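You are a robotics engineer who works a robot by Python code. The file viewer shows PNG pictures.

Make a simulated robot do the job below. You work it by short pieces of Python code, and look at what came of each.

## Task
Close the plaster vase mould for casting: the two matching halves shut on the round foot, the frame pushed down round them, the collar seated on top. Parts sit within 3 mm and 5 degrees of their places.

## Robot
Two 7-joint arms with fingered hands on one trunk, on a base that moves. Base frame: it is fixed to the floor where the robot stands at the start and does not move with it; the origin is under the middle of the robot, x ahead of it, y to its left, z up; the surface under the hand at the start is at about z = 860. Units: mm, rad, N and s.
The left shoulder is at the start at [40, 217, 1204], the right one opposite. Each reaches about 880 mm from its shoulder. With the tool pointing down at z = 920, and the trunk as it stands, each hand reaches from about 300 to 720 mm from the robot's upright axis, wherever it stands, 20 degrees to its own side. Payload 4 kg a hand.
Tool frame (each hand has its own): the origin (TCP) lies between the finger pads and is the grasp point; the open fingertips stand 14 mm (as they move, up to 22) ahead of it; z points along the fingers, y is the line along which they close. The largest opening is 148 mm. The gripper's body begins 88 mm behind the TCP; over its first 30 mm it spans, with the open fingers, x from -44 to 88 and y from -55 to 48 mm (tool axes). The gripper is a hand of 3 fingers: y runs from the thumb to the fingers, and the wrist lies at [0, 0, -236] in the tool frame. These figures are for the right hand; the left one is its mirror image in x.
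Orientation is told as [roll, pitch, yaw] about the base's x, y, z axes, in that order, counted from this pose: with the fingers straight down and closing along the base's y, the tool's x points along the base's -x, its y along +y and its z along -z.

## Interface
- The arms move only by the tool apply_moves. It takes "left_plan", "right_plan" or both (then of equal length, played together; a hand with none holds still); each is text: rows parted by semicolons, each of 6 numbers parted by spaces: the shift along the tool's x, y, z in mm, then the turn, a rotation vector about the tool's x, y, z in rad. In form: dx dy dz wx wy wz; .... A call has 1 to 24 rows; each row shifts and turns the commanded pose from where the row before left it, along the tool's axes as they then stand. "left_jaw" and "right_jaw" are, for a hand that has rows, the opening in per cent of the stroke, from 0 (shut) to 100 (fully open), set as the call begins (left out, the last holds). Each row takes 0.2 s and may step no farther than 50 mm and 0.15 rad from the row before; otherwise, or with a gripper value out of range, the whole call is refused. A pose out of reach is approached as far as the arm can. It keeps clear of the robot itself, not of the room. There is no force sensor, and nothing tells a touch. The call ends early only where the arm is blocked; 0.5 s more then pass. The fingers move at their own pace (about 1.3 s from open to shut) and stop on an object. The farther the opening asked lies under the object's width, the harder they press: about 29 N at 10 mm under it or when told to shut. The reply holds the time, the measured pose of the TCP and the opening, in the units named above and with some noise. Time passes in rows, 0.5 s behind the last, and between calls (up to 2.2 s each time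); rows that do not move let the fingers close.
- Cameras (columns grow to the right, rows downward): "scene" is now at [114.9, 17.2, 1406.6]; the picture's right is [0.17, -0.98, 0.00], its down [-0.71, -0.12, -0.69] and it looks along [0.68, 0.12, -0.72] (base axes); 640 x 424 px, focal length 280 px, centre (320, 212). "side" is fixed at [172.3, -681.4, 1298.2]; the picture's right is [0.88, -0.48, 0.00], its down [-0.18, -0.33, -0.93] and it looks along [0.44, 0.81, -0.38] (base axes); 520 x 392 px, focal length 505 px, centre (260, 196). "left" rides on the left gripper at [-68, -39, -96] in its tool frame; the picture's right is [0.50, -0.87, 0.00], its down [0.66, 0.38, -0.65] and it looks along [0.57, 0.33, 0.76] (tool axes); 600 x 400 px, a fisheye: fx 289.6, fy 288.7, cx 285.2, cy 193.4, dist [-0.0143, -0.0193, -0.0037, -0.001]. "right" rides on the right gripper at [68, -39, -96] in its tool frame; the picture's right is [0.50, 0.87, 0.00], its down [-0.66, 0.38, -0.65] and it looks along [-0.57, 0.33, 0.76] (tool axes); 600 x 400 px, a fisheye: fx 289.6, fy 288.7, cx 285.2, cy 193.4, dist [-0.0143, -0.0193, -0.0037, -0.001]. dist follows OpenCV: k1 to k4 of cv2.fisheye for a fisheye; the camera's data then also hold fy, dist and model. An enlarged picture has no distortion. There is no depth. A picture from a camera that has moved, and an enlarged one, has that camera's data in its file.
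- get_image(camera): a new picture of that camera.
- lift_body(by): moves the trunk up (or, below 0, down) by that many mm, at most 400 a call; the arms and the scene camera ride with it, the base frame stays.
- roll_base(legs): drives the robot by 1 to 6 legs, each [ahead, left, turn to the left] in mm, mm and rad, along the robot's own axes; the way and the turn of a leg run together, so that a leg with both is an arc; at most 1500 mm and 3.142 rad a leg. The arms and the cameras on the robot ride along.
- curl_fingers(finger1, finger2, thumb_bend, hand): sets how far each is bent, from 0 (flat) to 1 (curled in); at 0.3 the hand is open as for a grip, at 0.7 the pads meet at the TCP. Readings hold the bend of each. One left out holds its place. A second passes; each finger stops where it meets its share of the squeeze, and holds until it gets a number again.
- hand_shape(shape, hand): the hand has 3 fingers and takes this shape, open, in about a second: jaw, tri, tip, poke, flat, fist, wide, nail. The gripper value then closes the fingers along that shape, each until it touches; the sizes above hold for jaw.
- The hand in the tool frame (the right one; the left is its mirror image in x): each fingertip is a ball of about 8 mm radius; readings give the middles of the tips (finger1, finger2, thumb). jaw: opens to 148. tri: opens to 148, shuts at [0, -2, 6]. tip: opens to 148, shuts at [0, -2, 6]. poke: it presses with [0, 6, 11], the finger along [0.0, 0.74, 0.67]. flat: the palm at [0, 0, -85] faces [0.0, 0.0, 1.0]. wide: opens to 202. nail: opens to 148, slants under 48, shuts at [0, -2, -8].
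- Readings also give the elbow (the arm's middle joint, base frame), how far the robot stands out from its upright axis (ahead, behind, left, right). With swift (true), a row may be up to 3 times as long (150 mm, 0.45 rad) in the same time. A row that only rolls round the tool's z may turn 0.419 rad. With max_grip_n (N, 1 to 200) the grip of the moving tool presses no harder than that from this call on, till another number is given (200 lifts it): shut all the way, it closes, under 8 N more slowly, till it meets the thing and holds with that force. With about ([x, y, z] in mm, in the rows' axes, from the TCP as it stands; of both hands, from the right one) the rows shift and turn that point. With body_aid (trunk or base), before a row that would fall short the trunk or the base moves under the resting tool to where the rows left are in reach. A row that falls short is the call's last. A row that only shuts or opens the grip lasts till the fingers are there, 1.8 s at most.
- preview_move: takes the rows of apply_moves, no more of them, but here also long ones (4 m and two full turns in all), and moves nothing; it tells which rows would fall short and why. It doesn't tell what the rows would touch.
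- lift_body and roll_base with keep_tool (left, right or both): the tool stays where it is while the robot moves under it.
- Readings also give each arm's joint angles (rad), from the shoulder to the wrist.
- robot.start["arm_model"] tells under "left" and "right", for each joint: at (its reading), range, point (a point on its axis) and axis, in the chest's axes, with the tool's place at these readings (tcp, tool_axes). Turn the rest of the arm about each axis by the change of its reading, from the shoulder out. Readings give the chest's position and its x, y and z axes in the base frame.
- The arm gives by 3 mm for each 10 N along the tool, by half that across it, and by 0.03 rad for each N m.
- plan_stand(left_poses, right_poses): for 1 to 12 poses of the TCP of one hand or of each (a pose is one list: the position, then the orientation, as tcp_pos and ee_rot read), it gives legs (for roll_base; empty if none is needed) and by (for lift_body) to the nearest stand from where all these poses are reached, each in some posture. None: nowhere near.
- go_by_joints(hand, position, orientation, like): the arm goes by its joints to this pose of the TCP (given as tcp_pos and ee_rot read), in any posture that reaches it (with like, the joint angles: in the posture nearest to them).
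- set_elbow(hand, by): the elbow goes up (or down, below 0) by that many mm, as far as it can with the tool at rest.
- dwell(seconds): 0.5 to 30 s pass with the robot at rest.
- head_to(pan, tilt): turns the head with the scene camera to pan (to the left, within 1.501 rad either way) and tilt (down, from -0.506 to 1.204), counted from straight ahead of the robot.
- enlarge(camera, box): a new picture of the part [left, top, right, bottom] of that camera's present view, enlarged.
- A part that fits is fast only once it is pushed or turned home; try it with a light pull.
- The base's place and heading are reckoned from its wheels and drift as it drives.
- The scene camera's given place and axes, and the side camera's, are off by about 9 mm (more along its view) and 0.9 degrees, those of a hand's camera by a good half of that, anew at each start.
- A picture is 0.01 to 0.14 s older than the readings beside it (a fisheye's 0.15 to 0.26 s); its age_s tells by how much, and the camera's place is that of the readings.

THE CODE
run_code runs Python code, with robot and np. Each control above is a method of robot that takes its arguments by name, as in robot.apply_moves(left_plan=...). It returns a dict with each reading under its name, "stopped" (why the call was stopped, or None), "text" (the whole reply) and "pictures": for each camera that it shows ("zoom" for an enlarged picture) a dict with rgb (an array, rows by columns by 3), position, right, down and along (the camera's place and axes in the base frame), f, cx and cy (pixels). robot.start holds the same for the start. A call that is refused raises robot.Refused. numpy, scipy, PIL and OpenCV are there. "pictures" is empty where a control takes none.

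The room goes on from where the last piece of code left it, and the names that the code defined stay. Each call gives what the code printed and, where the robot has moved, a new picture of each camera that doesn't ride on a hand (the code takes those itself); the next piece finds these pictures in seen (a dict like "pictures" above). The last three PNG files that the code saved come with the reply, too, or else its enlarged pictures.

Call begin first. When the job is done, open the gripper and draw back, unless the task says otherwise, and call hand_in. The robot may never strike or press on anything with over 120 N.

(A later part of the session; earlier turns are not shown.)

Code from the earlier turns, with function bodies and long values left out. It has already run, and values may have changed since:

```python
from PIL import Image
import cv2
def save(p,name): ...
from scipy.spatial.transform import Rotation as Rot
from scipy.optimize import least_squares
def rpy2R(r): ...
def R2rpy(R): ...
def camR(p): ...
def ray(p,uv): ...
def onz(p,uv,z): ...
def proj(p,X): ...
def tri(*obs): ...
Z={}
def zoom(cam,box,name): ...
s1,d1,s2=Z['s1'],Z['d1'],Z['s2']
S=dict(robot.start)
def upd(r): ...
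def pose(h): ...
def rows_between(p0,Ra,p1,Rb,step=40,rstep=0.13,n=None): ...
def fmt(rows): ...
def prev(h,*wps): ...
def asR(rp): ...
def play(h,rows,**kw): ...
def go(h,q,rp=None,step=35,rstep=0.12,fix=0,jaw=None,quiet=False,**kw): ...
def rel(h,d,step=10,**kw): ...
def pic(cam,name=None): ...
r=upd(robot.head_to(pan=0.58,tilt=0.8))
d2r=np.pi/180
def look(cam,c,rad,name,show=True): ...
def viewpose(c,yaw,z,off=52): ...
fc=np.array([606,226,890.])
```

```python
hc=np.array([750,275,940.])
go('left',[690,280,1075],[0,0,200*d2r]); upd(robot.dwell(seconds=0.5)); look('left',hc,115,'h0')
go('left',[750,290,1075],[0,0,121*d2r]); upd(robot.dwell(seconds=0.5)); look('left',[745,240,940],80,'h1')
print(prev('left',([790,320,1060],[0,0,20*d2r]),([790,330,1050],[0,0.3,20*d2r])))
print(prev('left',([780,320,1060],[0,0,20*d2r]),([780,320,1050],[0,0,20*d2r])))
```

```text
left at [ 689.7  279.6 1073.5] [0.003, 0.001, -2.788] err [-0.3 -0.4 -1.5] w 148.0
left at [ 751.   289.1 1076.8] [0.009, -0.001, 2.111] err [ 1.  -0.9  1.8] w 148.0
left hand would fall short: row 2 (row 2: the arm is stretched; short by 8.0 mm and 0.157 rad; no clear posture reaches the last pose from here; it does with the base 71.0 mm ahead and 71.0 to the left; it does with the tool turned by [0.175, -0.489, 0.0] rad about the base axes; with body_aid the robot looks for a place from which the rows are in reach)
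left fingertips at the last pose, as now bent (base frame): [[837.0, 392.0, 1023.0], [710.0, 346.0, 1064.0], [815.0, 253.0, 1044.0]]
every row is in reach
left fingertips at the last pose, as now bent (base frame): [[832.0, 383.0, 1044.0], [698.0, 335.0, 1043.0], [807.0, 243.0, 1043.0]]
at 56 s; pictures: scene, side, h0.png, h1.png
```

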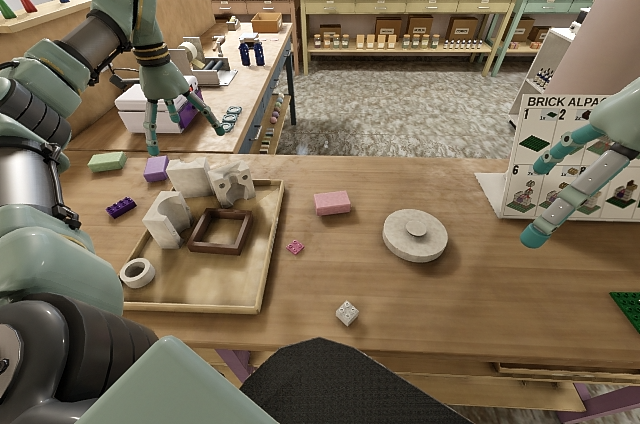

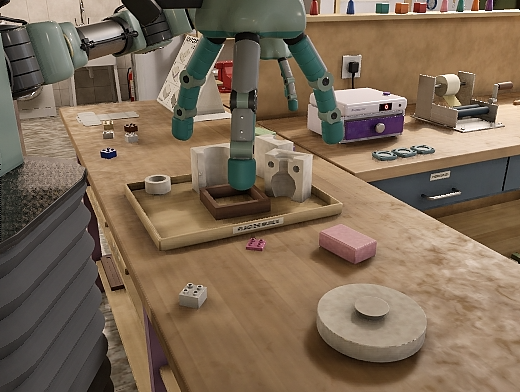

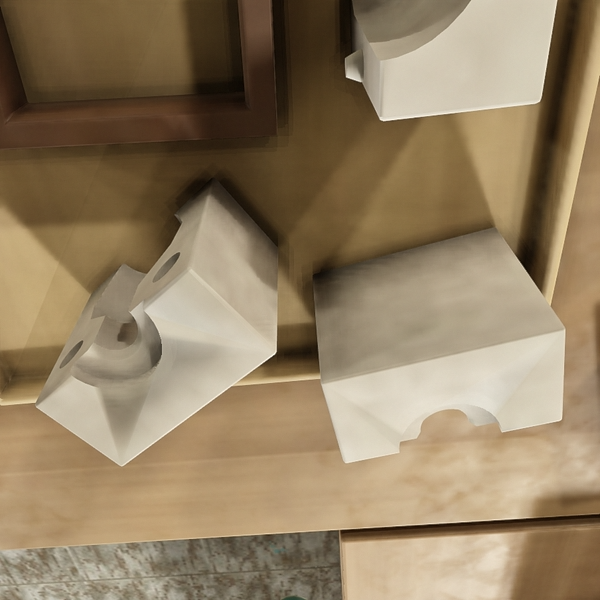

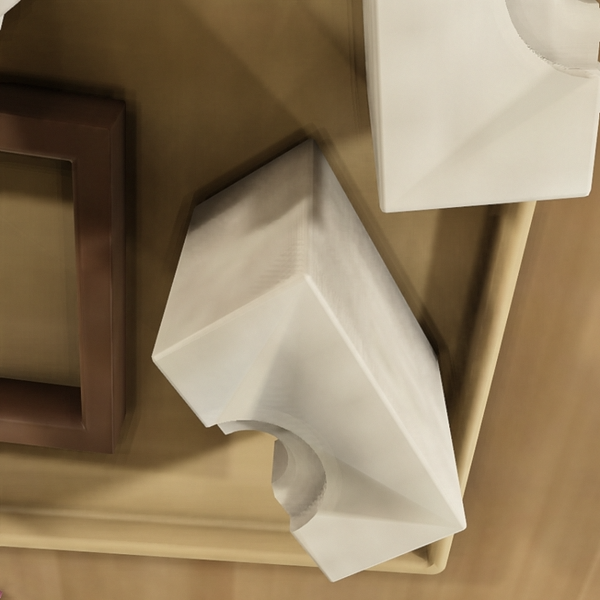

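```python
go('left',[780,330,1060],[0,0,35*d2r]); 
print(prev('left',([800,335,1030],[0,0,35*d2r])))
go('left',[795,335,1030],[0,0,35*d2r]); upd(robot.dwell(seconds=0.5)); look('left',[780,335,930],80,'h2')
go('left',[700,340,1060],[0,0,35*d2r]);
cc=onz(seen['scene'],(137,267),890);print(cc)
go('left',viewpose(cc,60*d2r,1010,off=20),[0,0,60*d2r]); upd(robot.dwell(seconds=0.5)); look('left',cc-[0,0,10],45,'k0')
go('left',viewpose(cc,130*d2r,1020,off=-30),[0,0,130*d2r]); upd(robot.dwell(seconds=0.5)); look('left',cc-[0,0,10],45,'k1')
```

```text
left at [ 778.   330.1 1057.8] [-0.005, -0.002, 0.607] err [-2.   0.1 -2.2] w 148.0
every row is in reach
left fingertips at the last pose, as now bent (base frame): [[835.0, 410.0, 1026.0], [719.0, 328.0, 1025.0], [848.0, 268.0, 1025.0]]
left at [ 795.6  336.5 1030.8] [0.004, -0.004, 0.61] err [0.6 1.5 0.8] w 148.0
left at [ 699.8  339.3 1059.3] [-0.003, -0.006, 0.613] err [-0.2 -0.7 -0.7] w 148.0
[498.94 375.48 890.  ]
left at [ 516.   384.9 1012. ] [0.004, 0.002, 1.046] err [-0.26 -0.58  2.  ] w 148.0
left at [ 504.8  346.7 1019. ] [0.003, 0.001, 2.265] err [ 0.65  0.76 -1.  ] w 148.0
at 67 s; pictures: scene, side, h2.png, k0.png, k1.png
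```

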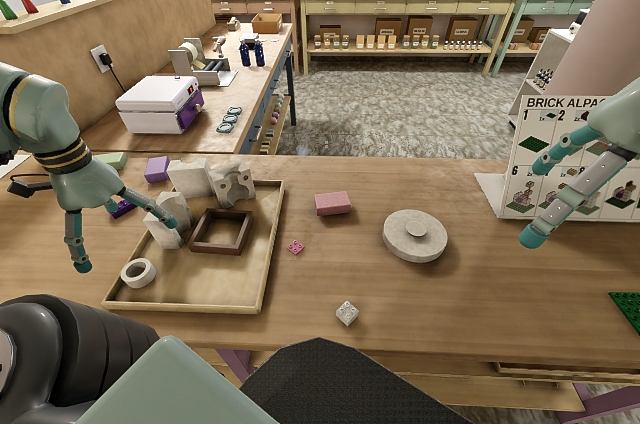

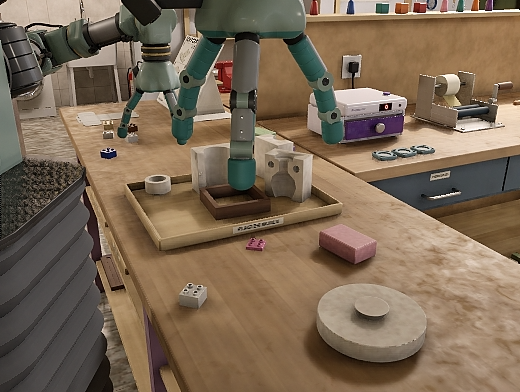

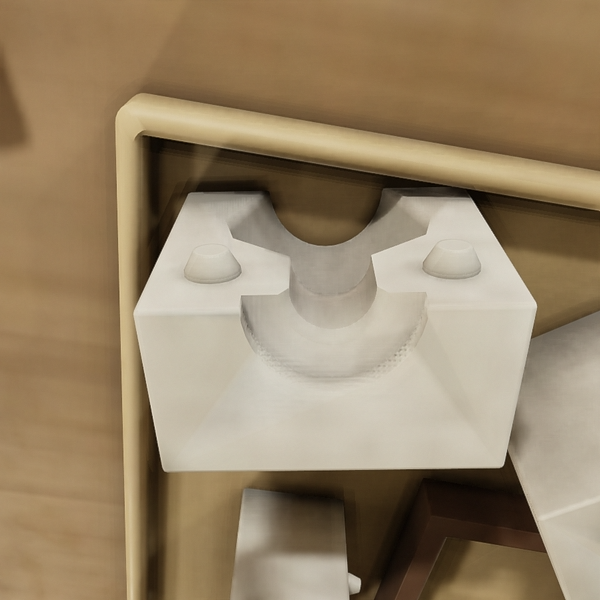

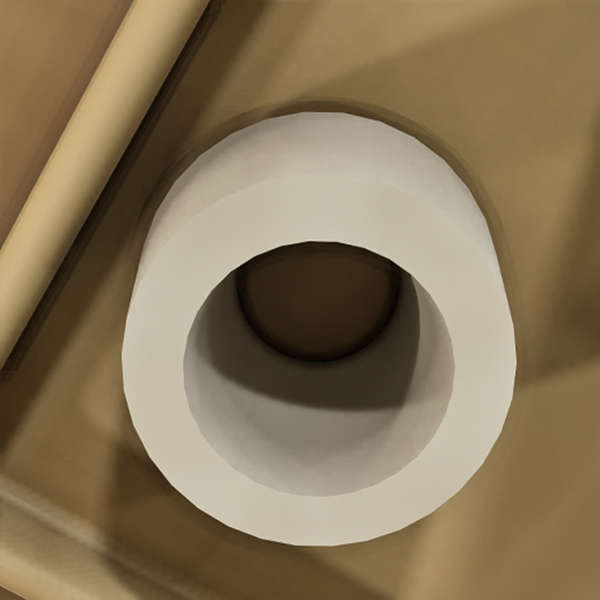

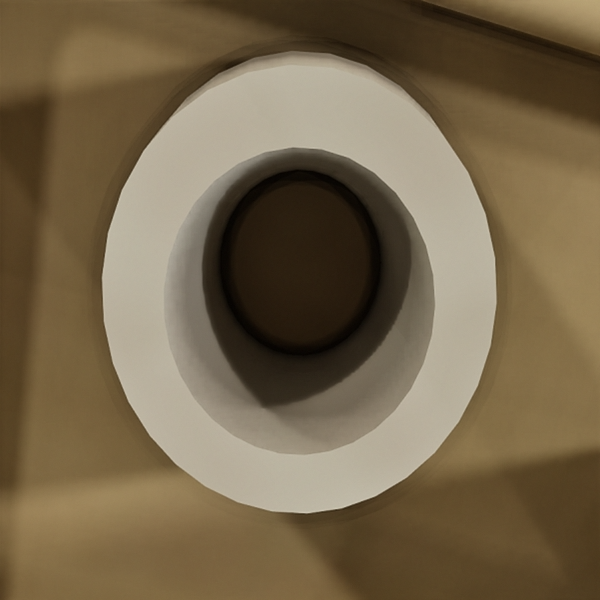

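```python
OBS={'f0':{'F2':(94,107),'F3':(527,83),'F4':(481,440),'F1':(162,453),'F2b':(113,85),'F3b':(510,63)},
'f1':{'F1':(129,155),'F2':(547,131),'F3':(499,465),'F4':(190,478),'F1b':(142,128)},
'f2':{'F4':(96,188),'F1':(503,164),'F2':(468,483),'F3':(165,496),'F4b':(113,158),'F1b':(486,136)},
'h0':{'CFL':(190,271),'CBL':(277,353),'CBR':(121,466),'CFR':(36,405),'CFLb':(215,180),'Bd':(321,383),'Ba':(566,329),'Bb':(562,420),'Bc':(345,463),'Bdb':(313,277),'Bab':(495,228)},
'h1':{'CFL':(152,358),'CBL':(306,273),'CBR':(467,528),'CFR':(333,582),'CBLb':(311,138),'CFLb':(194,206),'Bd':(382,212),'Bc':(590,195),'F3':(112,453)},
'h2':{'Bb':(134,314),'Bc':(537,305),'Bd':(503,467),'Ba':(163,471),'Bbb':(189,193),'Bcb':(469,196)}}
CAL={'left':np.zeros(6),'right':np.zeros(6),'scene':np.zeros(6),'side':np.zeros(6)}
def cor(p,c=None):
    if c is None: c=CAL[p['cam']]
    R=camR(p);q=dict(p);q['position']=np.array(p['position'])+R@c[:3]
    R2=R@Rot.from_rotvec(c[3:]/1000).as_matrix();q['right'],q['down'],q['along']=R2.T;return q
def rz(a): return np.array([[np.cos(a),-np.sin(a),0],[np.sin(a),np.cos(a),0],[0,0,1]])
# half frame: origin = middle of the parting face at the bottom; +y = parting normal
def halfpts(x,y,a,z0,W,D,H,tp=0):
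    L={'FL':(W/2,0,H),'FR':(-W/2,0,H),'BL':(W/2,-D,H),'BR':(-W/2,-D,H),'FLb':(W/2+tp,0,0),'FRb':(-W/2-tp,0,0),'BLb':(W/2+tp,-D-tp,0),'BRb':(-W/2-tp,-D-tp,0)}
    return {k:np.array([x,y,z0])+rz(a)@np.array(v) for k,v in L.items()}
def model(v):
    z0,W,D,H,tp,FW,FH=v[6:13];M={}
    for k,p in halfpts(*v[13:16],z0,W,D,H,tp).items(): M['C'+k]=p
    nm={'FL':'c','FR':'b','BL':'d','BR':'a'}
    for k,p in halfpts(*v[16:19],z0,W,D,H,tp).items(): M['B'+nm[k[:2]]+k[2:]]=p
    for k,s in {'F1':(-1,1),'F2':(1,1),'F3':(1,-1),'F4':(-1,-1)}.items():
        b=np.array([v[19],v[20],z0])+rz(v[21])@np.array([s[0]*FW/2,s[1]*FW/2,0]);M[k+'b']=b;M[k]=b+[0,0,FH]
    return M
def res(v):
    M=model(v);r=[]
    for n,o in OBS.items():
        q=cor(Z[n],v[:6])
        for k,uv in o.items(): r+=list(proj(q,M[k])[0]-uv)
    return np.r_[r,v[:3]/4*1.5,v[3:6]/8*1.5]
v0=np.r_[np.zeros(6),867,95,47,97,0,121,27,719,209,121.5*d2r,792,341,-84*d2r,606,226,-0.1]
s=least_squares(res,v0);v=s.x
print('cal',v[:6]);print('z0,W,D,H,tp,FW,FH',v[6:13]);print('C',v[13:15],v[15]/d2r,'B',v[16:18],v[18]/d2r,'F',v[19:21],v[21]/d2r)
print(np.sqrt(np.mean(s.fun**2)));print(s.fun.round(1))
cov=np.linalg.inv(s.jac.T@s.jac)*np.mean(s.fun**2);print(np.sqrt(np.diag(cov)))
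CAL['left']=v[:6].copy();V=v.copy()
```

```text
cal [-2.34  7.48  4.32  4.43 -5.19 -1.82]
z0,W,D,H,tp,FW,FH [877.77  92.88  45.31  97.53   0.27 119.6   24.51]
C [728.4 201.9] 121.28372619502784 B [800.94 331.41] -84.1591932814684 F [616.   222.71] -7.156795087071769
1.5941519977255714
[-1.2 -0.2 -0.2 -0.  -1.   1.1 -0.3 -0.1 -3.7  1.3 -1.7  1.   1.1 -0.6  0.9 -0.   0.5  1.   0.2  0.1  1.5  2.7 -1.2 -2.3 -0.6 -1.2 -1.4  0.3 -1.2 -0.4 -2.4
  2.1  1.1  2.5  0.6 -4.2 -0.3 -1.8  1.4 -0.   0.5  0.6  1.  -3.5  1.5 -0.2  0.2 -0.4  0.7  0.1  0.2 -0.3  0.2 -2.7  1.8 -0.9  1.3 -0.4 -0.1  1.8 -0.6  0.7
  0.3  0.2  2.2 -0.6  2.9  1.3  2.1  0.6 -2.6  1.9 -1.9 -0.3  0.5 -1.6  0.5  1.7  0.4  1.   0.6  0.1  0.9  1.6 -3.4 -6.4 -0.9  2.8  1.6  0.8 -1.  -0.3]
[0.71 2.79 3.2  2.75 2.91 2.59 4.33 0.36 0.26 0.68 0.25 0.37 0.62 0.28 0.3  0.   0.25 0.25 0.   0.13 0.13 0.  ]
at 67 s; pictures: none, as the robot has not moved
```

```python
def tilt_pose(c,yaw,tilt,dist,off=0):
    # tilt about the camera's right axis; put c on the camera's axis (raised by off rad) at dist
    R=rpy2R([0,0,yaw]); rt=R@np.array([0.5,-0.866,0]); R=Rot.from_rotvec(rt*tilt).as_matrix()@R
    al=R@np.array([0.57,0.33,0.76]); al=Rot.from_rotvec(-rt*off).as_matrix()@al
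    cam=np.array(c)-al*dist; return cam-R@np.array([-68,-39,-96.]),R
fc=np.array([616,223,900.])
T=[tilt_pose(fc,150*d2r,0.45,330,0.35),tilt_pose(fc,150*d2r,-0.45,260,0.1),tilt_pose(fc,60*d2r,-0.45,260,0.1)]
for p,R in T:
    tips=[p+R@np.array(t) for t in S['left_fingertips']]
    print(p,R2rpy(R),np.array(tips).round().tolist(),'wrist',p+R@[0,0,-236]); print(prev('left',(p,R)).split('\n')[0])
```

```text
[ 535.22  363.88 1050.71] [-0.24 -0.39  2.66] [[455.0, 362.0, 1063.0], [571.0, 302.0, 1009.0], [577.0, 434.0, 1063.0]] wrist [ 586.55  274.98 1263.21]
every row is in reach
[547.91 341.8  926.61] [0.24 0.39 2.66] [[470.0, 335.0, 904.0], [586.0, 275.0, 957.0], [592.0, 407.0, 903.0]] wrist [ 496.58  430.7  1139.11]
every row is in reach
[734.8  291.09 926.61] [0.24 0.39 1.09] [[728.0, 369.0, 904.0], [668.0, 253.0, 957.0], [800.0, 247.0, 903.0]] wrist [ 823.7   342.42 1139.11]
left hand would fall short: row 1 (row 1: the arm is stretched; short by 5.0 mm and 0.017 rad; no clear posture reaches the last pose from here; it does with the base 100.0 mm ahead and 0.0 to the left; it does with the tool turned by [0.07, -0.244, 0.035] rad about the base axes; with body_aid the robot looks for a place from which the rows are in reach)
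at 67 s; pictures: scene, side
```

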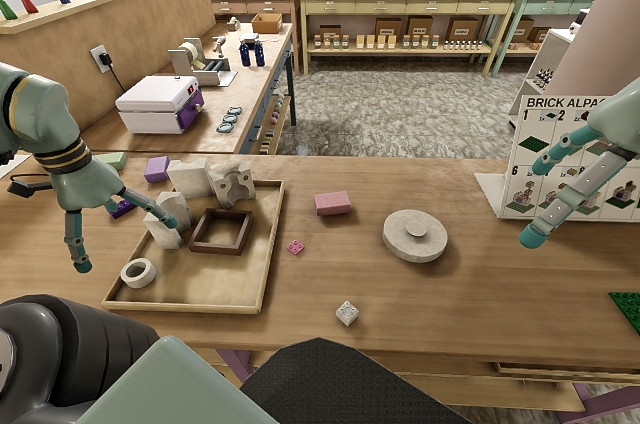

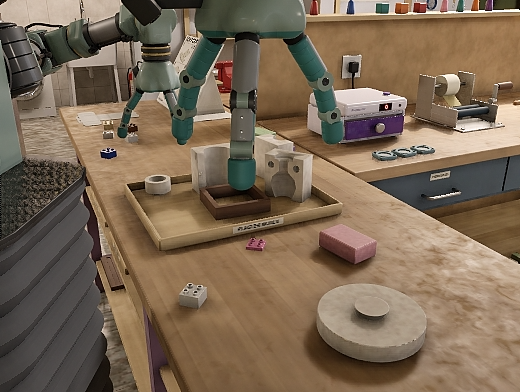

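```python
fc=np.array([640,230,900.])
T=[tilt_pose(fc,150*d2r,0.6,280,0.0),tilt_pose(fc,220*d2r,0.6,280,0.0),tilt_pose(fc,40*d2r,0.6,280,0.0)]
for p,R in T:
    tips=[p+R@np.array(t) for t in S['left_fingertips']]
    print(p,R2rpy(R),np.array(tips).round().tolist(),'wrist',p+R@[0,0,-236]); print(prev('left',(p,R)).split('\n')[0])
go('left',[520,330,1090],[0,0,140*d2r])
for i,(p,R) in enumerate(T):
    if i==2: go('left',[600,260,1090],[0,0,130*d2r])
    go('left',p,R); upd(robot.dwell(seconds=0.5)); look('left',[650,235,900],130,'t%d'%i)
```

```text
[ 629.6   248.89 1056.27] [-0.33 -0.51  2.7 ] [[550.0, 245.0, 1074.0], [662.0, 193.0, 1005.0], [672.0, 317.0, 1074.0]] wrist [ 696.23  133.49 1251.05]
every row is in reach
[ 618.69  226.69 1056.27] [-0.33 -0.51 -2.36] [[595.0, 151.0, 1074.0], [682.0, 238.0, 1005.0], [570.0, 290.0, 1074.0]] wrist [ 749.92  249.83 1251.05]
every row is in reach
[ 661.31  233.31 1056.27] [-0.33 -0.51  0.78] [[685.0, 309.0, 1074.0], [598.0, 222.0, 1005.0], [710.0, 170.0, 1074.0]] wrist [ 530.08  210.17 1251.05]
every row is in reach
left at [ 519.5  330.2 1089.3] [-0.002, -0.001, 2.446] err [-0.5  0.2 -0.7] w 148.0
left at [ 629.6  249.7 1057.5] [-0.326, -0.507, 2.703] err [-0.    0.81  1.23] w 148.0
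left at [ 617.6  227.3 1056.4] [-0.335, -0.517, -2.357] err [-1.09  0.61  0.13] w 148.0
left at [ 599.9  259.5 1089.9] [-0.006, 0.001, 2.272] err [-0.1 -0.5 -0.1] w 148.0
left at [ 662.4  232.8 1056.2] [-0.326, -0.51, 0.785] err [ 1.09 -0.51 -0.07] w 148.0
at 83 s; pictures: scene, side, t0.png, t1.png, t2.png
```

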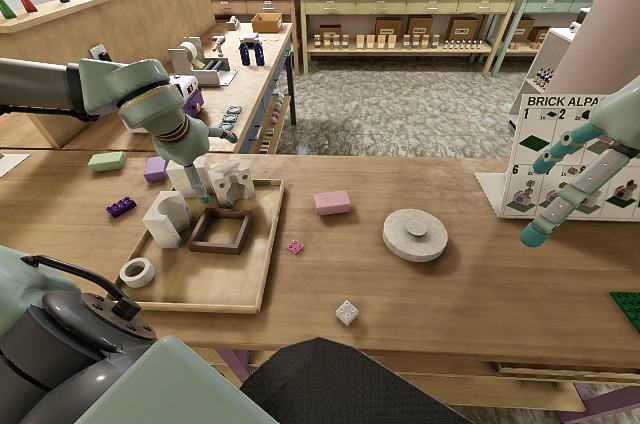

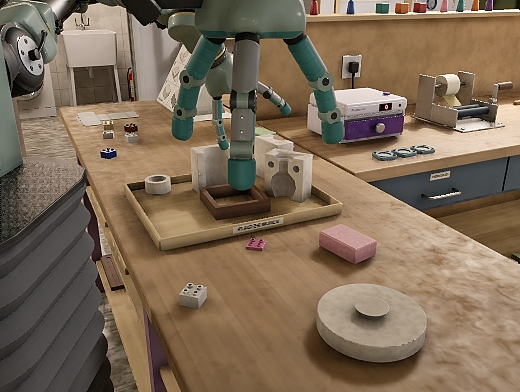

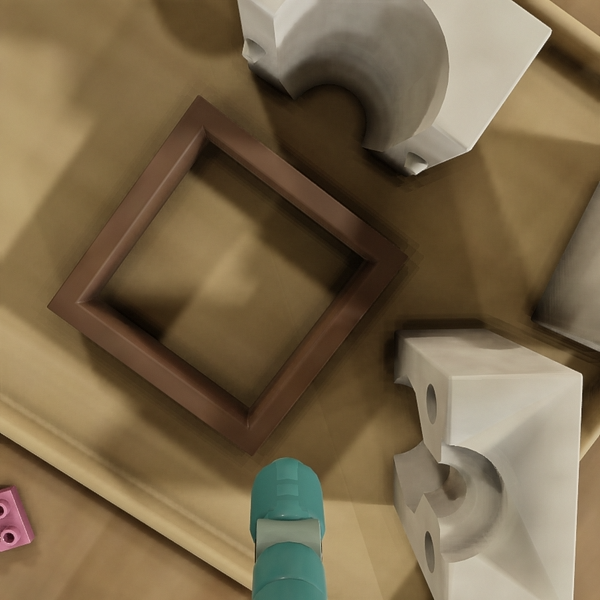

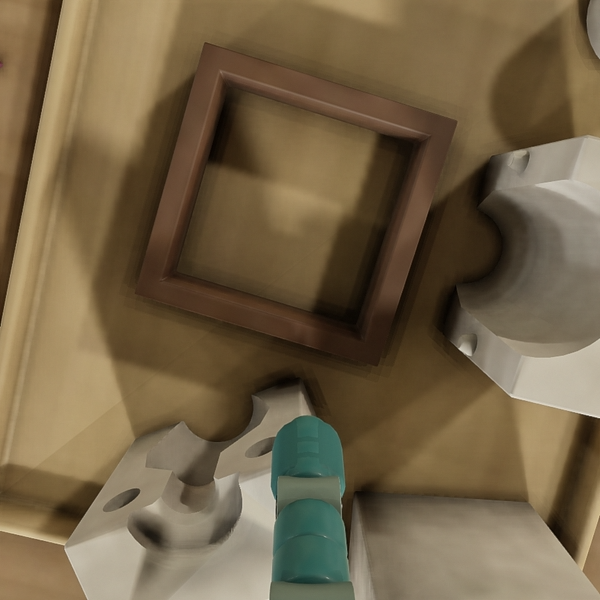

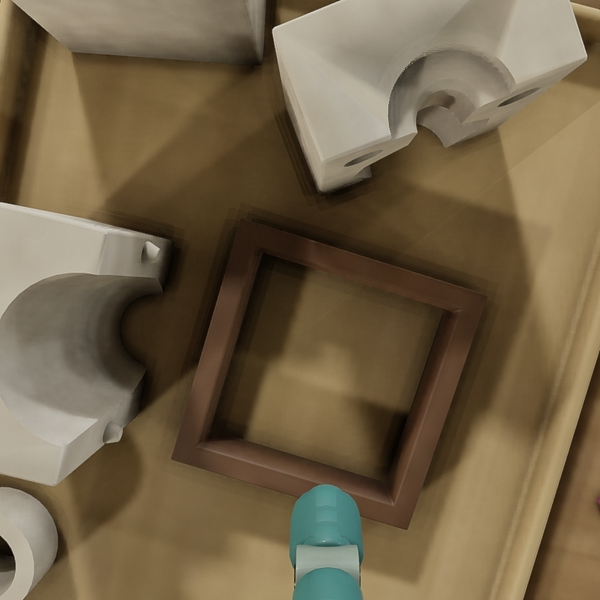

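```python
OBS['t0']={'F1':(198,95),'F2':(407,258),'F3':(251,453),'F4':(47,306),'CFL':(450,377),'CBL':(582,374),'CFLb':(401,332)}
OBS['t1']={'F4':(205,42),'F1':(457,121),'F2':(377,365),'F3':(137,292),'CFR':(65,545),'Bab':(528,503),'Bdb':(356,492)}
OBS['t2']={'F1':(172,459),'F4':(407,528),'F3':(487,296),'F2':(239,222),'CBL':(273,28),'CFL':(323,161),'CFR':(587,58),'CFLb':(320,192)}
s=least_squares(res,V,loss='soft_l1',f_scale=2);v=s.x
print('cal',v[:6]);print('z0,W,D,H,tp,FW,FH',v[6:13]);print('C',v[13:15],v[15]/d2r,'B',v[16:18],v[18]/d2r,'F',v[19:21],v[21]/d2r)
print(np.sqrt(np.mean(s.fun**2)));print(s.fun.round(1))
cov=np.linalg.inv(s.jac.T@s.jac)*np.mean(s.fun**2);print(np.sqrt(np.diag(cov)))
CAL['left']=v[:6].copy();V=v.copy()
print(S['right_tcp_pos'],S['right_elbow'])
go('left',[620,200,1060],[0,0,120*d2r])
ft=np.array([600,-250,890.])
for y in [120,200,40]:
    print(viewpose(ft,y*d2r,1000),prev('left',([600,-100,1040],[0,0,120*d2r]),(viewpose(ft,y*d2r,1000),[0,0,y*d2r])).split('\n')[0])
```

```text
cal [-3.03  0.99  7.77 -3.3  -4.3   1.68]
z0,W,D,H,tp,FW,FH [869.15  94.04  46.1   97.95  -0.1  120.34  25.83]
C [727.47 200.78] 120.97728771921653 B [801.73 331.85] -84.22743670459178 F [615.84 222.66] -7.265083148938803
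1.886426748901577
[-0.5  1.7  1.   1.5 -0.6  0.9  0.7  0.3 -2.7  1.3 -1.6  0.8  0.8  0.5  1.2  0.6  0.2  0.3  0.4 -0.2  1.6  2.  -1.2 -2.1  0.3 -1.4 -1.1 -1.  -0.7 -1.2 -2.
  0.4  1.   0.5  0.4 -5.9 -0.  -2.9  0.8 -1.6 -0.8 -1.1 -0.5 -5.7  1.7 -1.6  0.8 -2.2  1.  -1.5  0.5 -1.6  0.7 -4.1  1.6 -2.4  0.9  0.9  0.7  3.3 -1.1  0.8
 -0.7 -0.   1.5  0.4  2.   1.9  2.9  2.5 -0.7  3.3  0.5 -0.4  0.2 -1.8  0.4  0.7  0.1  0.1  0.8 -0.   0.4 -0.4 -4.7 -8.8 -0.1  0.8 -0.4 -1.   0.4  2.3  0.
  0.7 -0.   0.5 -1.   1.1 -5.9 -0.9  0.7  0.8  0.7  0.6  0.4  1.  -1.2  1.8  0.7  4.2  0.5  1.  -1.1  0.5 -1.1 -1.9 -1.5 -0.6 -1.1 -1.7  1.2 -4.4 -2.9 -1.6
 -3.  -1.1 -2.  -3.4 -0.9  1.  -1.1  0.4  2.9 -0.6 -0.8  0.3]
[0.81 0.9  0.6  3.17 3.08 1.99 0.9  0.41 0.32 0.91 0.32 0.39 0.86 0.29 0.27 0.   0.32 0.29 0.   0.16 0.16 0.  ]
[371.7, -311.6, 1180.7] [156.0, -475.2, 1347.1]
left at [ 618.7  201.  1060.8] [0.001, 0.004, 2.095] err [-1.3  1.   0.8] w 148.0
[np.float64(600.0), np.float64(-198.0), 1000] left hand would fall short: row 2 (row 2: joint 1, 2 at its end (1 is at the shoulder); short by 72.0 mm and 0.0 rad; another posture of the arm reaches the last pose; with body_aid the robot looks for a place from which the rows are in reach)
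[np.float64(548.7899968433652), np.float64(-240.97029476131962), 1000] left hand would fall short: row 2 (row 2: joint 1, 2 at its end (1 is at the shoulder); short by 117.0 mm and 1.047 rad; another posture of the arm reaches the last pose; with body_aid the robot looks for a place from which the rows are in reach)
[np.float64(651.2100031566348), np.float64(-240.97029476131962), 1000] left hand would fall short: row 2 (row 2: joint 1, 2 at its end (1 is at the shoulder); short by 122.0 mm and 1.1 rad; another posture of the arm reaches the last pose; with body_aid the robot looks for a place from which the rows are in reach)
at 86 s; pictures: scene, side
```

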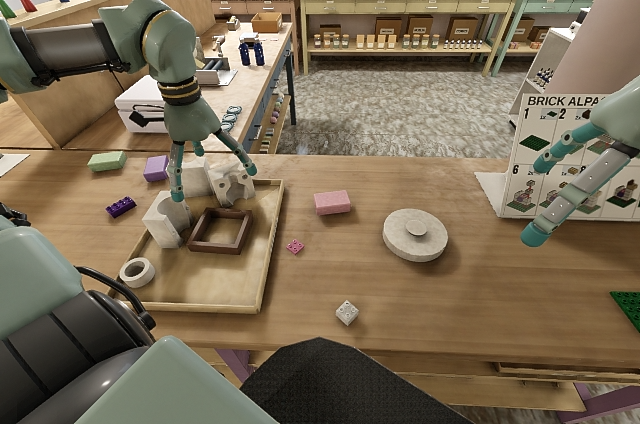

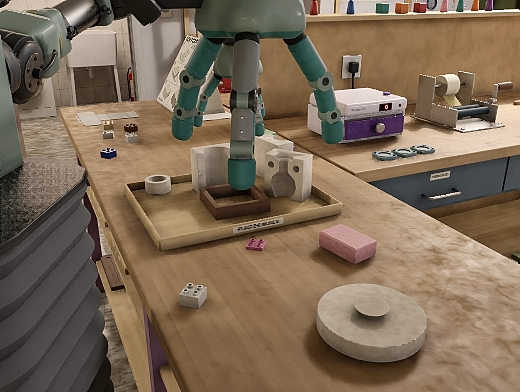

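```python
AM=robot.start['arm_model']
def fk(h,q,chest=None,full=False):
    m=AM[h];R=np.eye(3);t=np.zeros(3);pts=[]
    for i in range(7):
        a=np.array(m['axis'][i]);a=a/np.linalg.norm(a);p=np.array(m['point'][i])
        pts.append(R@p+t)
        Ri=Rot.from_rotvec(a*(q[i]-m['at'][i])).as_matrix()
        t=R@(p-Ri@p)+t;R=R@Ri
    P=R@np.array(m['tcp'])+t;RR=R@np.array(m['tool_axes']).T
    cp,ca=(np.array(S['chest position']),np.array(S['chest axes']).T) if chest is None else chest
    if full: return ca@P+cp,ca@RR,np.array(pts)@ca.T+cp
    return ca@P+cp,ca@RR
print(S['left_joint angles'],S['left_elbow'],S['chest axes'],S['chest position'])
for tr in (0,1):
    ca=np.array(S['chest axes']); P,R=fk('left',S['left_joint angles'],(np.array(S['chest position']),ca.T if tr else ca)); print(P,R2rpy(R))
print(pose('left')[0],S['left_ee_rot'])
```

```text
[-0.209, 1.833, 0.284, 1.911, -1.906, 1.869, 0.927] [439.4, 419.4, 1299.2] [[0.8281, -0.5606, -0.0036], [0.5606, 0.8281, -0.0018], [0.004, -0.0006, 1.0]] [50.6, -2.1, 1202.0]
[  72.51  597.36 1066.67] [-0.01  0.01 -3.  ]
[ 614.35  200.69 1063.4 ] [-0.    0.01  2.1 ]
[ 618.7  201.  1060.8] [0.001, 0.004, 2.095]
at 86 s; pictures: none, as the robot has not moved
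```

```python
def ik(h,p,R,q0,fix=None):
    rg=np.array(AM[h]['range']);p=np.array(p,float);R=asR(R)
    def f(q):
        P,RR=fk(h,q);r=np.r_[P-p,Rot.from_matrix(RR@R.T).as_rotvec()*300,(q-q0)*0.05]
        if fix is not None: r=np.r_[r,(q[fix[0]]-fix[1])*100]
        return r
    s=least_squares(f,np.clip(q0,rg[:,0]+1e-3,rg[:,1]-1e-3),bounds=(rg[:,0],rg[:,1]));return s.x,np.linalg.norm(s.fun[:6])
def elbow(h,q): return fk(h,q,full=True)[2][3]
for nm,p,y in [('foot',[600,-250,985],120),('foot',[600,-250,985],200),('C',[760,222,950],121),('B',[755,327,950],276)]:
    print(nm,y)
    for j1 in [0,0.6,1.0,1.4,1.7,2.0,2.3]:
        q,e=ik('left',p,[0,0,y*d2r],np.array([j1,1,-j1,1.5,-2,2,(y-100)*d2r]),fix=(0,j1))
        print('  ',q,round(e,1),elbow('left',q))
```

```text
foot 120
   [ 1.25  0.32 -0.98  1.34 -2.86  2.36  1.09] 39.6 [ 533.74   41.32 1105.94]
   [ 1.3   0.29 -1.03  1.27 -2.86  2.39  1.06] 21.6 [ 533.05   26.96 1123.34]
   [ 1.34  0.27 -1.05  1.22 -2.86  2.4   1.04] 10.2 [ 531.82   17.82 1134.42]
   [ 1.4   0.26 -1.15  1.17 -2.75  2.34  1.08] 0.0 [ 533.22   13.01 1153.97]
   [ 1.7   0.29 -1.77  1.17 -1.94  1.77  1.43] 0.0 [ 537.87   21.5  1243.19]
   [ 2.    0.11 -2.48  1.17 -1.09  1.27  1.4 ] 0.0 [ 494.77  -16.94 1333.32]
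   [ 2.05  0.09 -2.57  1.23 -0.98  1.18  1.4 ] 8.2 [ 485.66  -18.77 1350.07]
foot 200
   [ 1.25  0.32 -0.98  1.34 -2.86  2.36  2.49] 39.6 [ 533.73   41.29 1105.95]
   [ 1.3   0.29 -1.03  1.27 -2.86  2.39  2.46] 21.6 [ 533.04   26.93 1123.35]
   [ 1.34  0.27 -1.05  1.22 -2.86  2.4   2.43] 10.2 [ 531.81   17.79 1134.43]
   [ 1.4   0.26 -1.15  1.17 -2.75  2.34  2.48] 0.0 [ 533.21   12.97 1153.97]
   [ 1.7   0.29 -1.77  1.17 -1.94  1.77  2.82] 0.0 [ 537.86   21.46 1243.19]
   [ 2.    0.11 -2.48  1.17 -1.09  1.27  2.79] 0.0 [ 494.75  -16.99 1333.32]
   [ 2.05  0.09 -2.57  1.23 -0.98  1.18  2.8 ] 8.2 [ 485.66  -18.8  1350.05]
C 121
   [ 0.54  1.14 -0.16  1.48 -2.86  2.32  0.26] 47.2 [ 473.15  369.54 1083.27]
   [ 0.8   1.12 -0.43  1.32 -2.86  2.34  0.21] 17.5 [ 498.02  345.72 1104.65]
   [ 1.    1.13 -0.69  1.22 -2.75  2.28  0.24] 0.0 [ 511.02  335.62 1129.16]
   [ 1.4   1.23 -1.37  1.22 -2.27  1.94  0.49] 0.0 [ 511.1   349.02 1182.83]
   [ 1.7   1.22 -1.83  1.22 -2.02  1.75  0.58] 0.0 [ 512.2   347.91 1214.54]
   [ 2.    1.16 -2.33  1.22 -1.73  1.54  0.63] 0.0 [ 514.58  337.55 1252.78]
   [ 2.15  1.13 -2.57  1.26 -1.6   1.43  0.67] 7.1 [ 511.23  336.01 1274.56]
B 276
   [ 0.26  1.33 -0.    1.37 -2.58  2.1   2.93] 42.2 [ 441.29  422.04 1127.94]
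   [ 0.67  1.22 -0.26  1.17 -2.86  2.32  2.68] 8.9 [ 477.49  380.38 1118.16]
   [ 1.    1.32 -0.81  1.1  -2.5   2.09  2.85] 0.0 [ 483.02  385.09 1158.83]
   [ 1.4   1.36 -1.4   1.1  -2.21  1.89  2.97] 0.0 [ 482.68  389.35 1189.87]
   [ 1.69  1.35 -1.81  1.08 -2.05  1.79  3.  ] 2.6 [ 484.98  386.8  1208.84]
   [ 1.99  1.3  -2.26  1.04 -1.82  1.67  3.  ] 8.1 [ 490.24  378.14 1233.1 ]
   [ 2.17  1.27 -2.57  1.05 -1.65  1.57  3.  ] 12.1 [ 489.47  375.56 1252.73]
at 86 s; pictures: none, as the robot has not moved
```

```python
print(prev('right',([320,-340,1150],[0,0,-0.3])).split('\n')[0])
go('right',[320,-340,1150],[0,0,-0.3])
go('left',[620,150,1090],[0,0,120*d2r])
tp=[640,20,1070];q,e=ik('left',tp,[0,0,120*d2r],np.array([1.6,1,-1.5,1.5,-2,2,0.8]),fix=(0,1.6));print(q,e)
r=upd(robot.go_by_joints(hand='left',position=tp,orientation=[0,0,120*d2r],like=q.tolist()));print(r['left_joint angles'],r['left_tcp_pos'],r['left_elbow'])
ft=np.array([605,-250,890.])
for y in [151,60,-29]:
    print(viewpose(ft,y*d2r,1000,20),prev('left',([600,-100,1040],[0,0,100*d2r]),(viewpose(ft,y*d2r,1000,20),[0,0,y*d2r])).split('\n')[0])
```

```text
every row is in reach
right at [ 320.1 -339.  1150.4] [0.001, -0.002, -0.299] err [0.1 1.  0.4] w 146.1
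left at [ 619.6  149.9 1090.7] [-0.002, 0.001, 2.095] err [-0.4 -0.1  0.7] w 148.0
[ 1.6   0.98 -1.28  1.71 -2.43  2.41  0.94] 1.5573847672550898e-05
[1.588, 0.991, -1.255, 1.733, -2.442, 2.431, 0.942] [639.6, 20.4, 1069.2] [545.1, 270.0, 1216.8]
[np.float64(594.699238501799), np.float64(-232.85665398595776), 1000] every row is in reach
[np.float64(622.3205080756887), np.float64(-240.0), 1000] every row is in reach
[np.float64(615.300761498201), np.float64(-267.14334601404227), 1000] every row is in reach
at 93 s; pictures: scene, side
```

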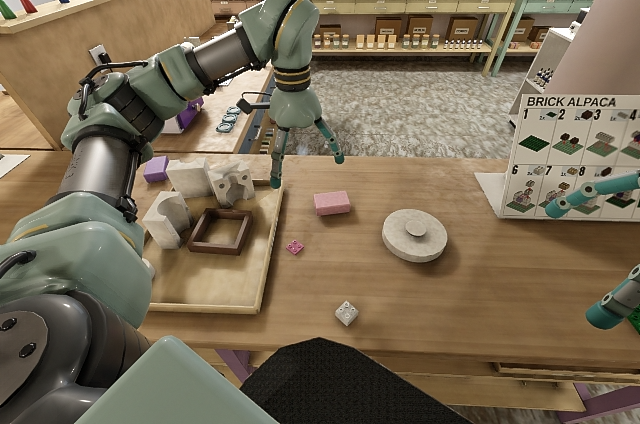

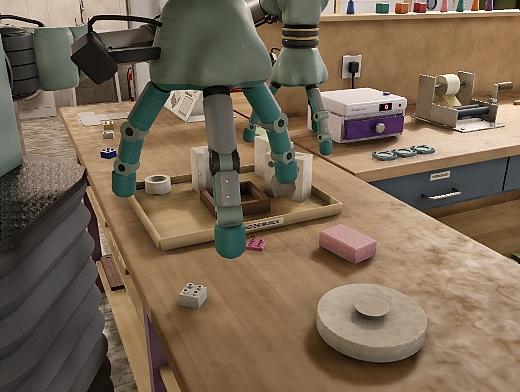

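```python
go('left',[600,-150,1040],[0,0,130*d2r])
for i,y in enumerate([151,60,-29]):
    go('left',viewpose(ft,y*d2r,1000,30),[0,0,y*d2r]); upd(robot.dwell(seconds=0.5)); look('left',ft,90,'g%d'%i)
    print(S['left_joint angles'],S['left_elbow'])
```

```text
left at [ 598.8 -151.9 1041.2] [0.001, -0.003, 2.268] err [-1.2 -1.9  1.2] w 148.0
left at [ 590.3 -223.7 1002.2] [0.004, 0.002, 2.631] err [0.75 0.58 2.2 ] w 148.0
[1.491, 0.384, -1.302, 1.368, -2.494, 2.227, 1.819] [551.2, 50.1, 1182.4]
left at [ 633.3 -234.3  997.4] [0.001, -0.003, 1.051] err [ 2.32  0.7  -2.6 ] w 148.0
[1.632, 0.344, -1.578, 1.133, -2.171, 1.962, 0.223] [546.3, 37.5, 1225.1]
left at [ 618.2 -275.2 1001.1] [0.002, 0.0, -0.509] err [-2.25  0.52  1.1 ] w 148.0
[1.709, 0.208, -1.752, 0.981, -1.958, 1.834, -1.304] [523.6, -6.8, 1248.1]
at 105 s; pictures: scene, side, g0.png, g1.png, g2.png
```

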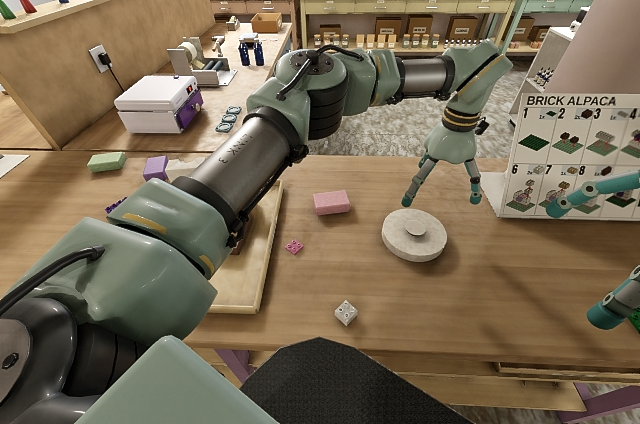

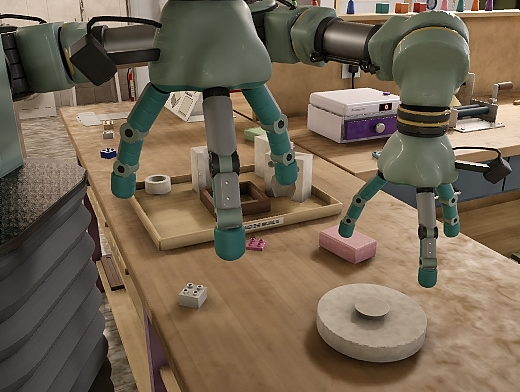

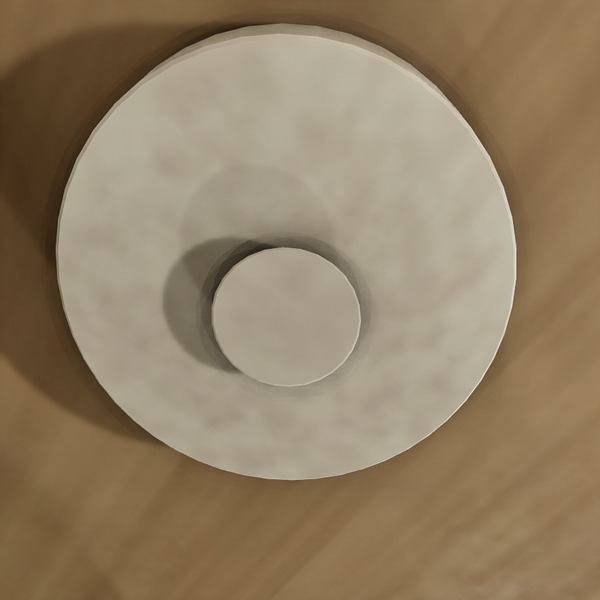

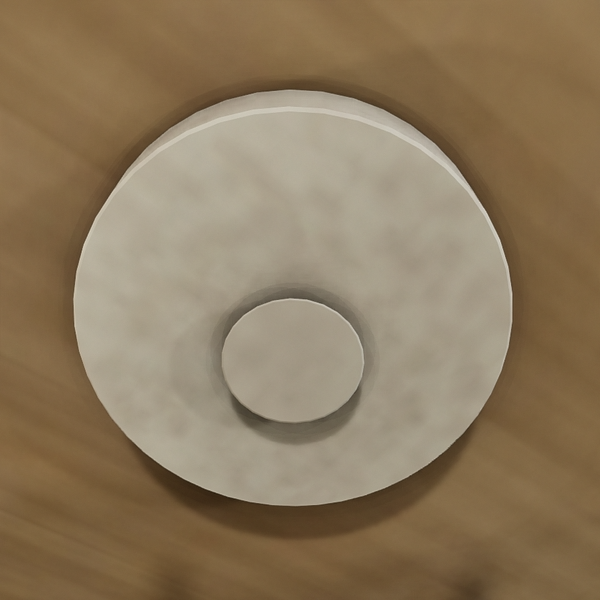

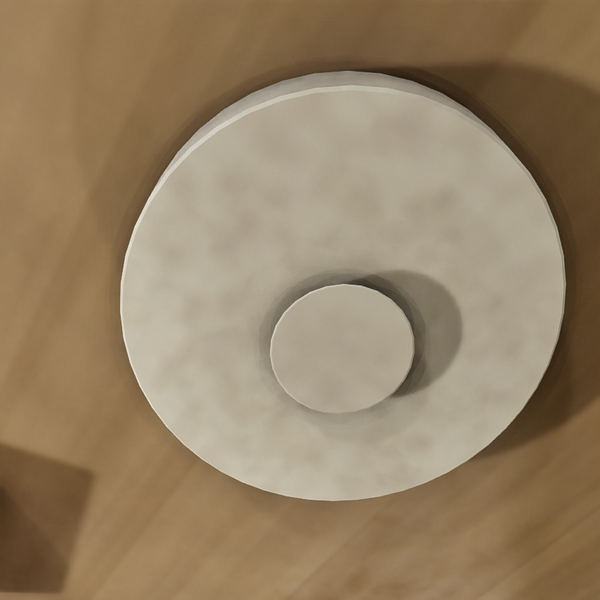

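```python
FB={'g0':[(212,316),(361,316),(286,247),(286,386)],'g1':[(222,360),(364,360),(293,298),(293,422)],'g2':[(270,350),(414,347),(343,284),(341,413)]}
FD={'g0':[(59,255),(514,255),(287,479),(283,36)],'g1':[(75,305),(511,305),(293,505),(293,110)],'g2':[(122,298),(563,295),(338,500),(345,89)]}
def circres(v,data):
    r=[]
    for n,uvs in data.items():
        q=cor(Z[n])
        for uv in uvs: r.append(np.linalg.norm(onz(q,uv,v[2])[:2]-v[:2])-v[3])
    return np.array(r)
sb=least_squares(circres,[605,-250,900,22],args=(FB,));print(sb.x,sb.fun)
sd=least_squares(circres,[605,-250,885,75],args=(FD,));print(sd.x,sd.fun)
for n,uv in [('g0',(283,23)),('g1',(293,90)),('g2',(345,71))]:
    print([ (z,round(np.linalg.norm(onz(cor(Z[n]),uv,z)[:2]-sd.x[:2]),1)) for z in (856,860,864)])
# recess and collar sizes
q=cor(Z['h2']);print('recess',onz(q,(241,316),967),onz(q,(427,311),967),np.linalg.norm(onz(q,(241,316),967)-onz(q,(427,311),967)))
def onplane(p,uv,P0,n):
    o,d=ray(p,uv);return o+d*np.dot(P0-o,n)/np.dot(d,n)
RB=rz(V[18]);PB=np.r_[V[16:18],V[6]]
for nm,uv in dict(recL=(241,296),recR=(426,293),neckL=(289,290),neckR=(377,289),botL=(264,192),botR=(383,189),pegL=(184,271),pegL2=(241,271),pegR=(423,266),pegR2=(481,266)).items():
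    print(nm,RB.T@(onplane(q,uv,PB,RB[:,1])-PB))
KO={'k0':[(122,365),(516,355),(320,546),(320,172)],'k1':[(103,290),(496,290),(303,513),(303,64)]}
sk=least_squares(circres,[505,372,893,22],args=(KO,));print('collar',sk.x,sk.fun)
for z in(866,869,872):print(z,np.linalg.norm(onz(cor(Z['k0']),(322,111),z)[:2]-sk.x[:2]))
```

```text
[ 593.67 -249.92  897.68   23.61] [-1.17  1.18  0.36 -0.17  0.07 -0.21 -0.64  0.55 -0.59  0.61  0.39 -0.39]
[ 593.62 -249.86  887.72   73.28] [-1.46  0.89 -0.18  0.51  0.1  -0.22  0.62 -0.62 -0.49  0.59 -0.29  0.55]
[(856, np.float64(73.4)), (860, np.float64(73.8)), (864, np.float64(74.2))]
[(856, np.float64(71.7)), (860, np.float64(72.4)), (864, np.float64(73.1))]
[(856, np.float64(73.3)), (860, np.float64(73.8)), (864, np.float64(74.4))]
recess [798.12 353.6  967.  ] [803.   310.28 967.  ] 43.600516568307555
recL [-22.52   0.    89.48]
recR [22.35 -0.   89.52]
neckL [-10.9    0.    86.26]
neckR [10.73 -0.   86.56]
botL [-21.25   0.     1.05]
botR [19.3  -0.    0.26]
pegL [-38.8    0.    72.42]
pegL2 [-23.74   0.    73.11]
pegR [23.86 -0.   71.81]
pegR2 [38.81  0.   72.52]
collar [495.53 374.64 901.36  28.92] [-0.1  -0.07  0.12  0.12 -0.1  -0.11  0.04  0.09]
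866 26.28718940704676
869 27.174381899204604
872 28.061640057280385
at 105 s; pictures: none, as the robot has not moved
```

```python
go('left',[620,-200,1050],[0,0,60*d2r]); go('left',[680,100,1060],[0,0,121*d2r])
zoom('side',[135,165,185,205],'a')
look('scene',[496,374,885],50,'b')
print(S['left_joint angles'])
```

```text
left at [ 620.  -199.7 1048.3] [0.0, 0.0, 1.052] err [ 0.   0.3 -1.7] w 148.0
left at [ 682.4  101.  1059.7] [0.005, 0.004, 2.107] err [ 2.4  1.  -0.3] w 148.0
[1.759, 1.157, -1.522, 1.628, -2.274, 2.229, 0.819]
at 111 s; pictures: scene, side, a.png, b.png
```

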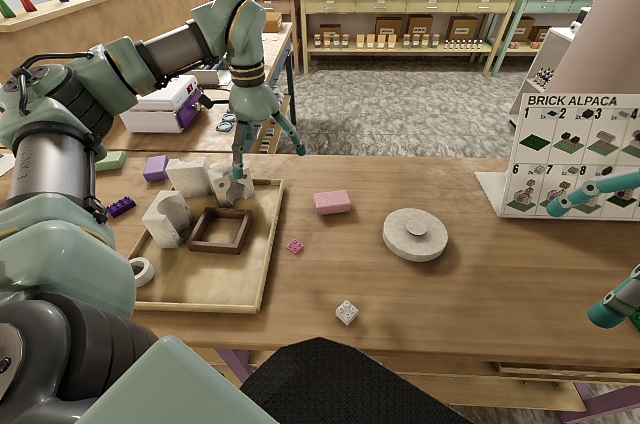

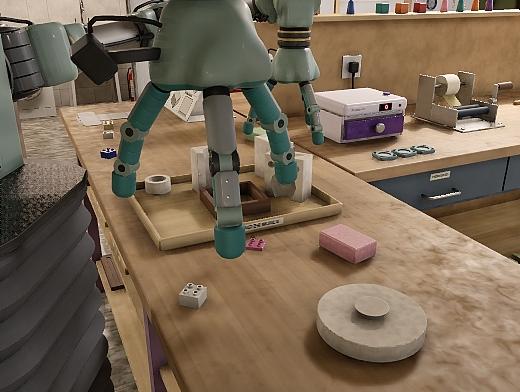

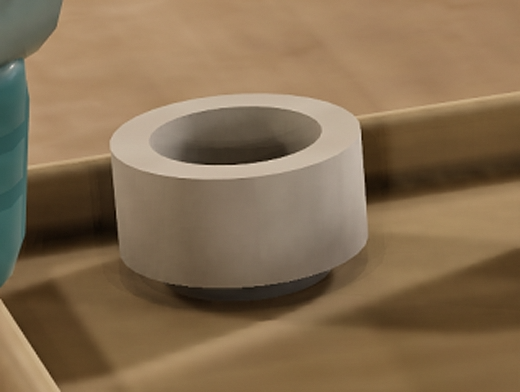

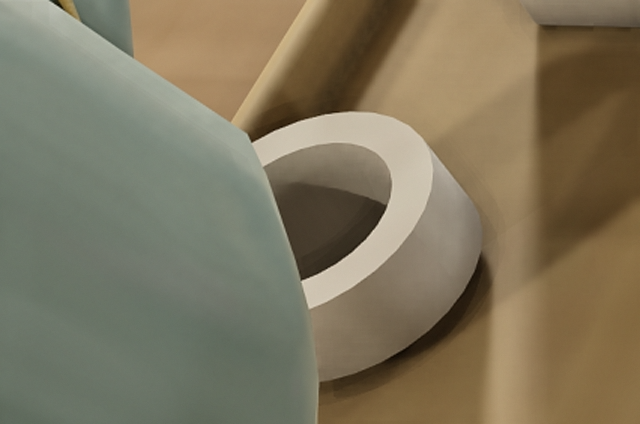

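```python
M=model(V)
d1['cam']='side';Z['d2']['cam']='side'
so={'CFL':(315,90),'CFR':(459,113),'CBR':(493,92),'CBL':(353,69),'CFRb':(453,271),'Ba':(277,24),'Bb':(336,15),'Bc':(421,45),'Bd':(361,57),'F1':(72,216),'F2':(261,189),'F3':(337,261),'F4':(132,291),'F4b':(135,337)}
BOSS=np.array([593.7,-249.9]);
def rs(v):
    q=cor(d1,v[:6]);r=[(proj(q,M[k])[0]-uv) for k,uv in so.items()];r=list(np.ravel(r))
    q=cor(Z['d2'],v[:6])
    for uv in [(205,142),(329,153),(262,111),(275,182)]: r.append(2.5*(np.linalg.norm(onz(q,uv,v[6])[:2]-BOSS)-23.5))
    for uv in [(77,150),(459,200),(225,66),(320,290)]: r.append(2.5*(np.linalg.norm(onz(q,uv,v[7])[:2]-BOSS)-73.3))
    for uv in [(305,346),(200,330)]: r.append(2.5*(np.linalg.norm(onz(q,uv,v[8])[:2]-BOSS)-74.3))
    return np.r_[r,v[:3]/10,v[3:6]/16,(v[6]-897.7)/1.5,(v[7]-887.7)/3]
s=least_squares(rs,np.r_[np.zeros(6),898,887,860]);print(s.x,s.fun.round(1));CAL['side']=s.x[:6]
def overlay(name,X,out=None,rad=None,segs=None,col=(255,0,0)):
    q=cor(Z[name]);im=np.ascontiguousarray(q['rgb'].copy())
    if X is not None:
        for x in np.atleast_2d(X):
            uv=proj(q,x)[0];cv2.circle(im,tuple(int(round(a)) for a in uv),2,col,-1)
            if rad: cv2.circle(im,tuple(int(round(a)) for a in uv),int(q['f']*rad/((x-q['position'])@q['along'])),col,1)
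    for a,b in (segs or []):
        uv=proj(q,np.array([a,b]));cv2.line(im,tuple(int(round(16*t)) for t in uv[0]),tuple(int(round(16*t)) for t in uv[1]),col,1,cv2.LINE_AA,4)
    Image.fromarray(im).save((out or name)+'.png')
def tips(h):
    p,R=pose(h);return np.array([p+R@np.array(t) for t in S[h+'_fingertips']])
r=upd(robot.curl_fingers(finger1=0.38,finger2=0.38,thumb_bend=0.65,hand='left'));print(r['left_fingertips'],r['left_bend'])
go('left',[560,-120,1000],[0,0,60*d2r])
look('side',pose('left')[0]+[0,0,40],110,'a');overlay('a',tips('left'),rad=8)
p=pic('left','b');p['cam']='left';overlay('b',tips('left'),rad=8)
look('right',pose('left')[0]+[0,0,40],110,'c');overlay('c',tips('left'),rad=8)
```

```text
[  2.45  -6.97 -10.16  -4.8    7.94   5.01 899.59 889.31 865.55] [ 0.4 -1.4 -0.7  0.1 -1.5 -0.3 -1.  -0.3 -0.  -1.1  1.8  0.9 -1.2 -0.9  0.1  1.2  2.6  1.2  0.7  0.9 -0.8  1.  -0.9 -1.3  0.7  1.2 -0.6 -1.9  0.5  0.4  0.8
  0.6 -0.6 -1.  -0.2 -0.4 -0.1  0.1  0.2 -0.7 -1.  -0.3  0.5  0.3  1.3  0.5]
[[-57.9, 34.0, 6.3], [58.8, 33.3, 6.0], [-0.4, -21.7, 9.3]] [0.38, 0.38, 0.66]
left at [ 560.9 -121.1  999.6] [0.003, -0.008, 1.054] err [ 0.9 -1.1 -0.4] w 61.7
at 115 s; pictures: scene, side, a.png, b.png, c.png
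```

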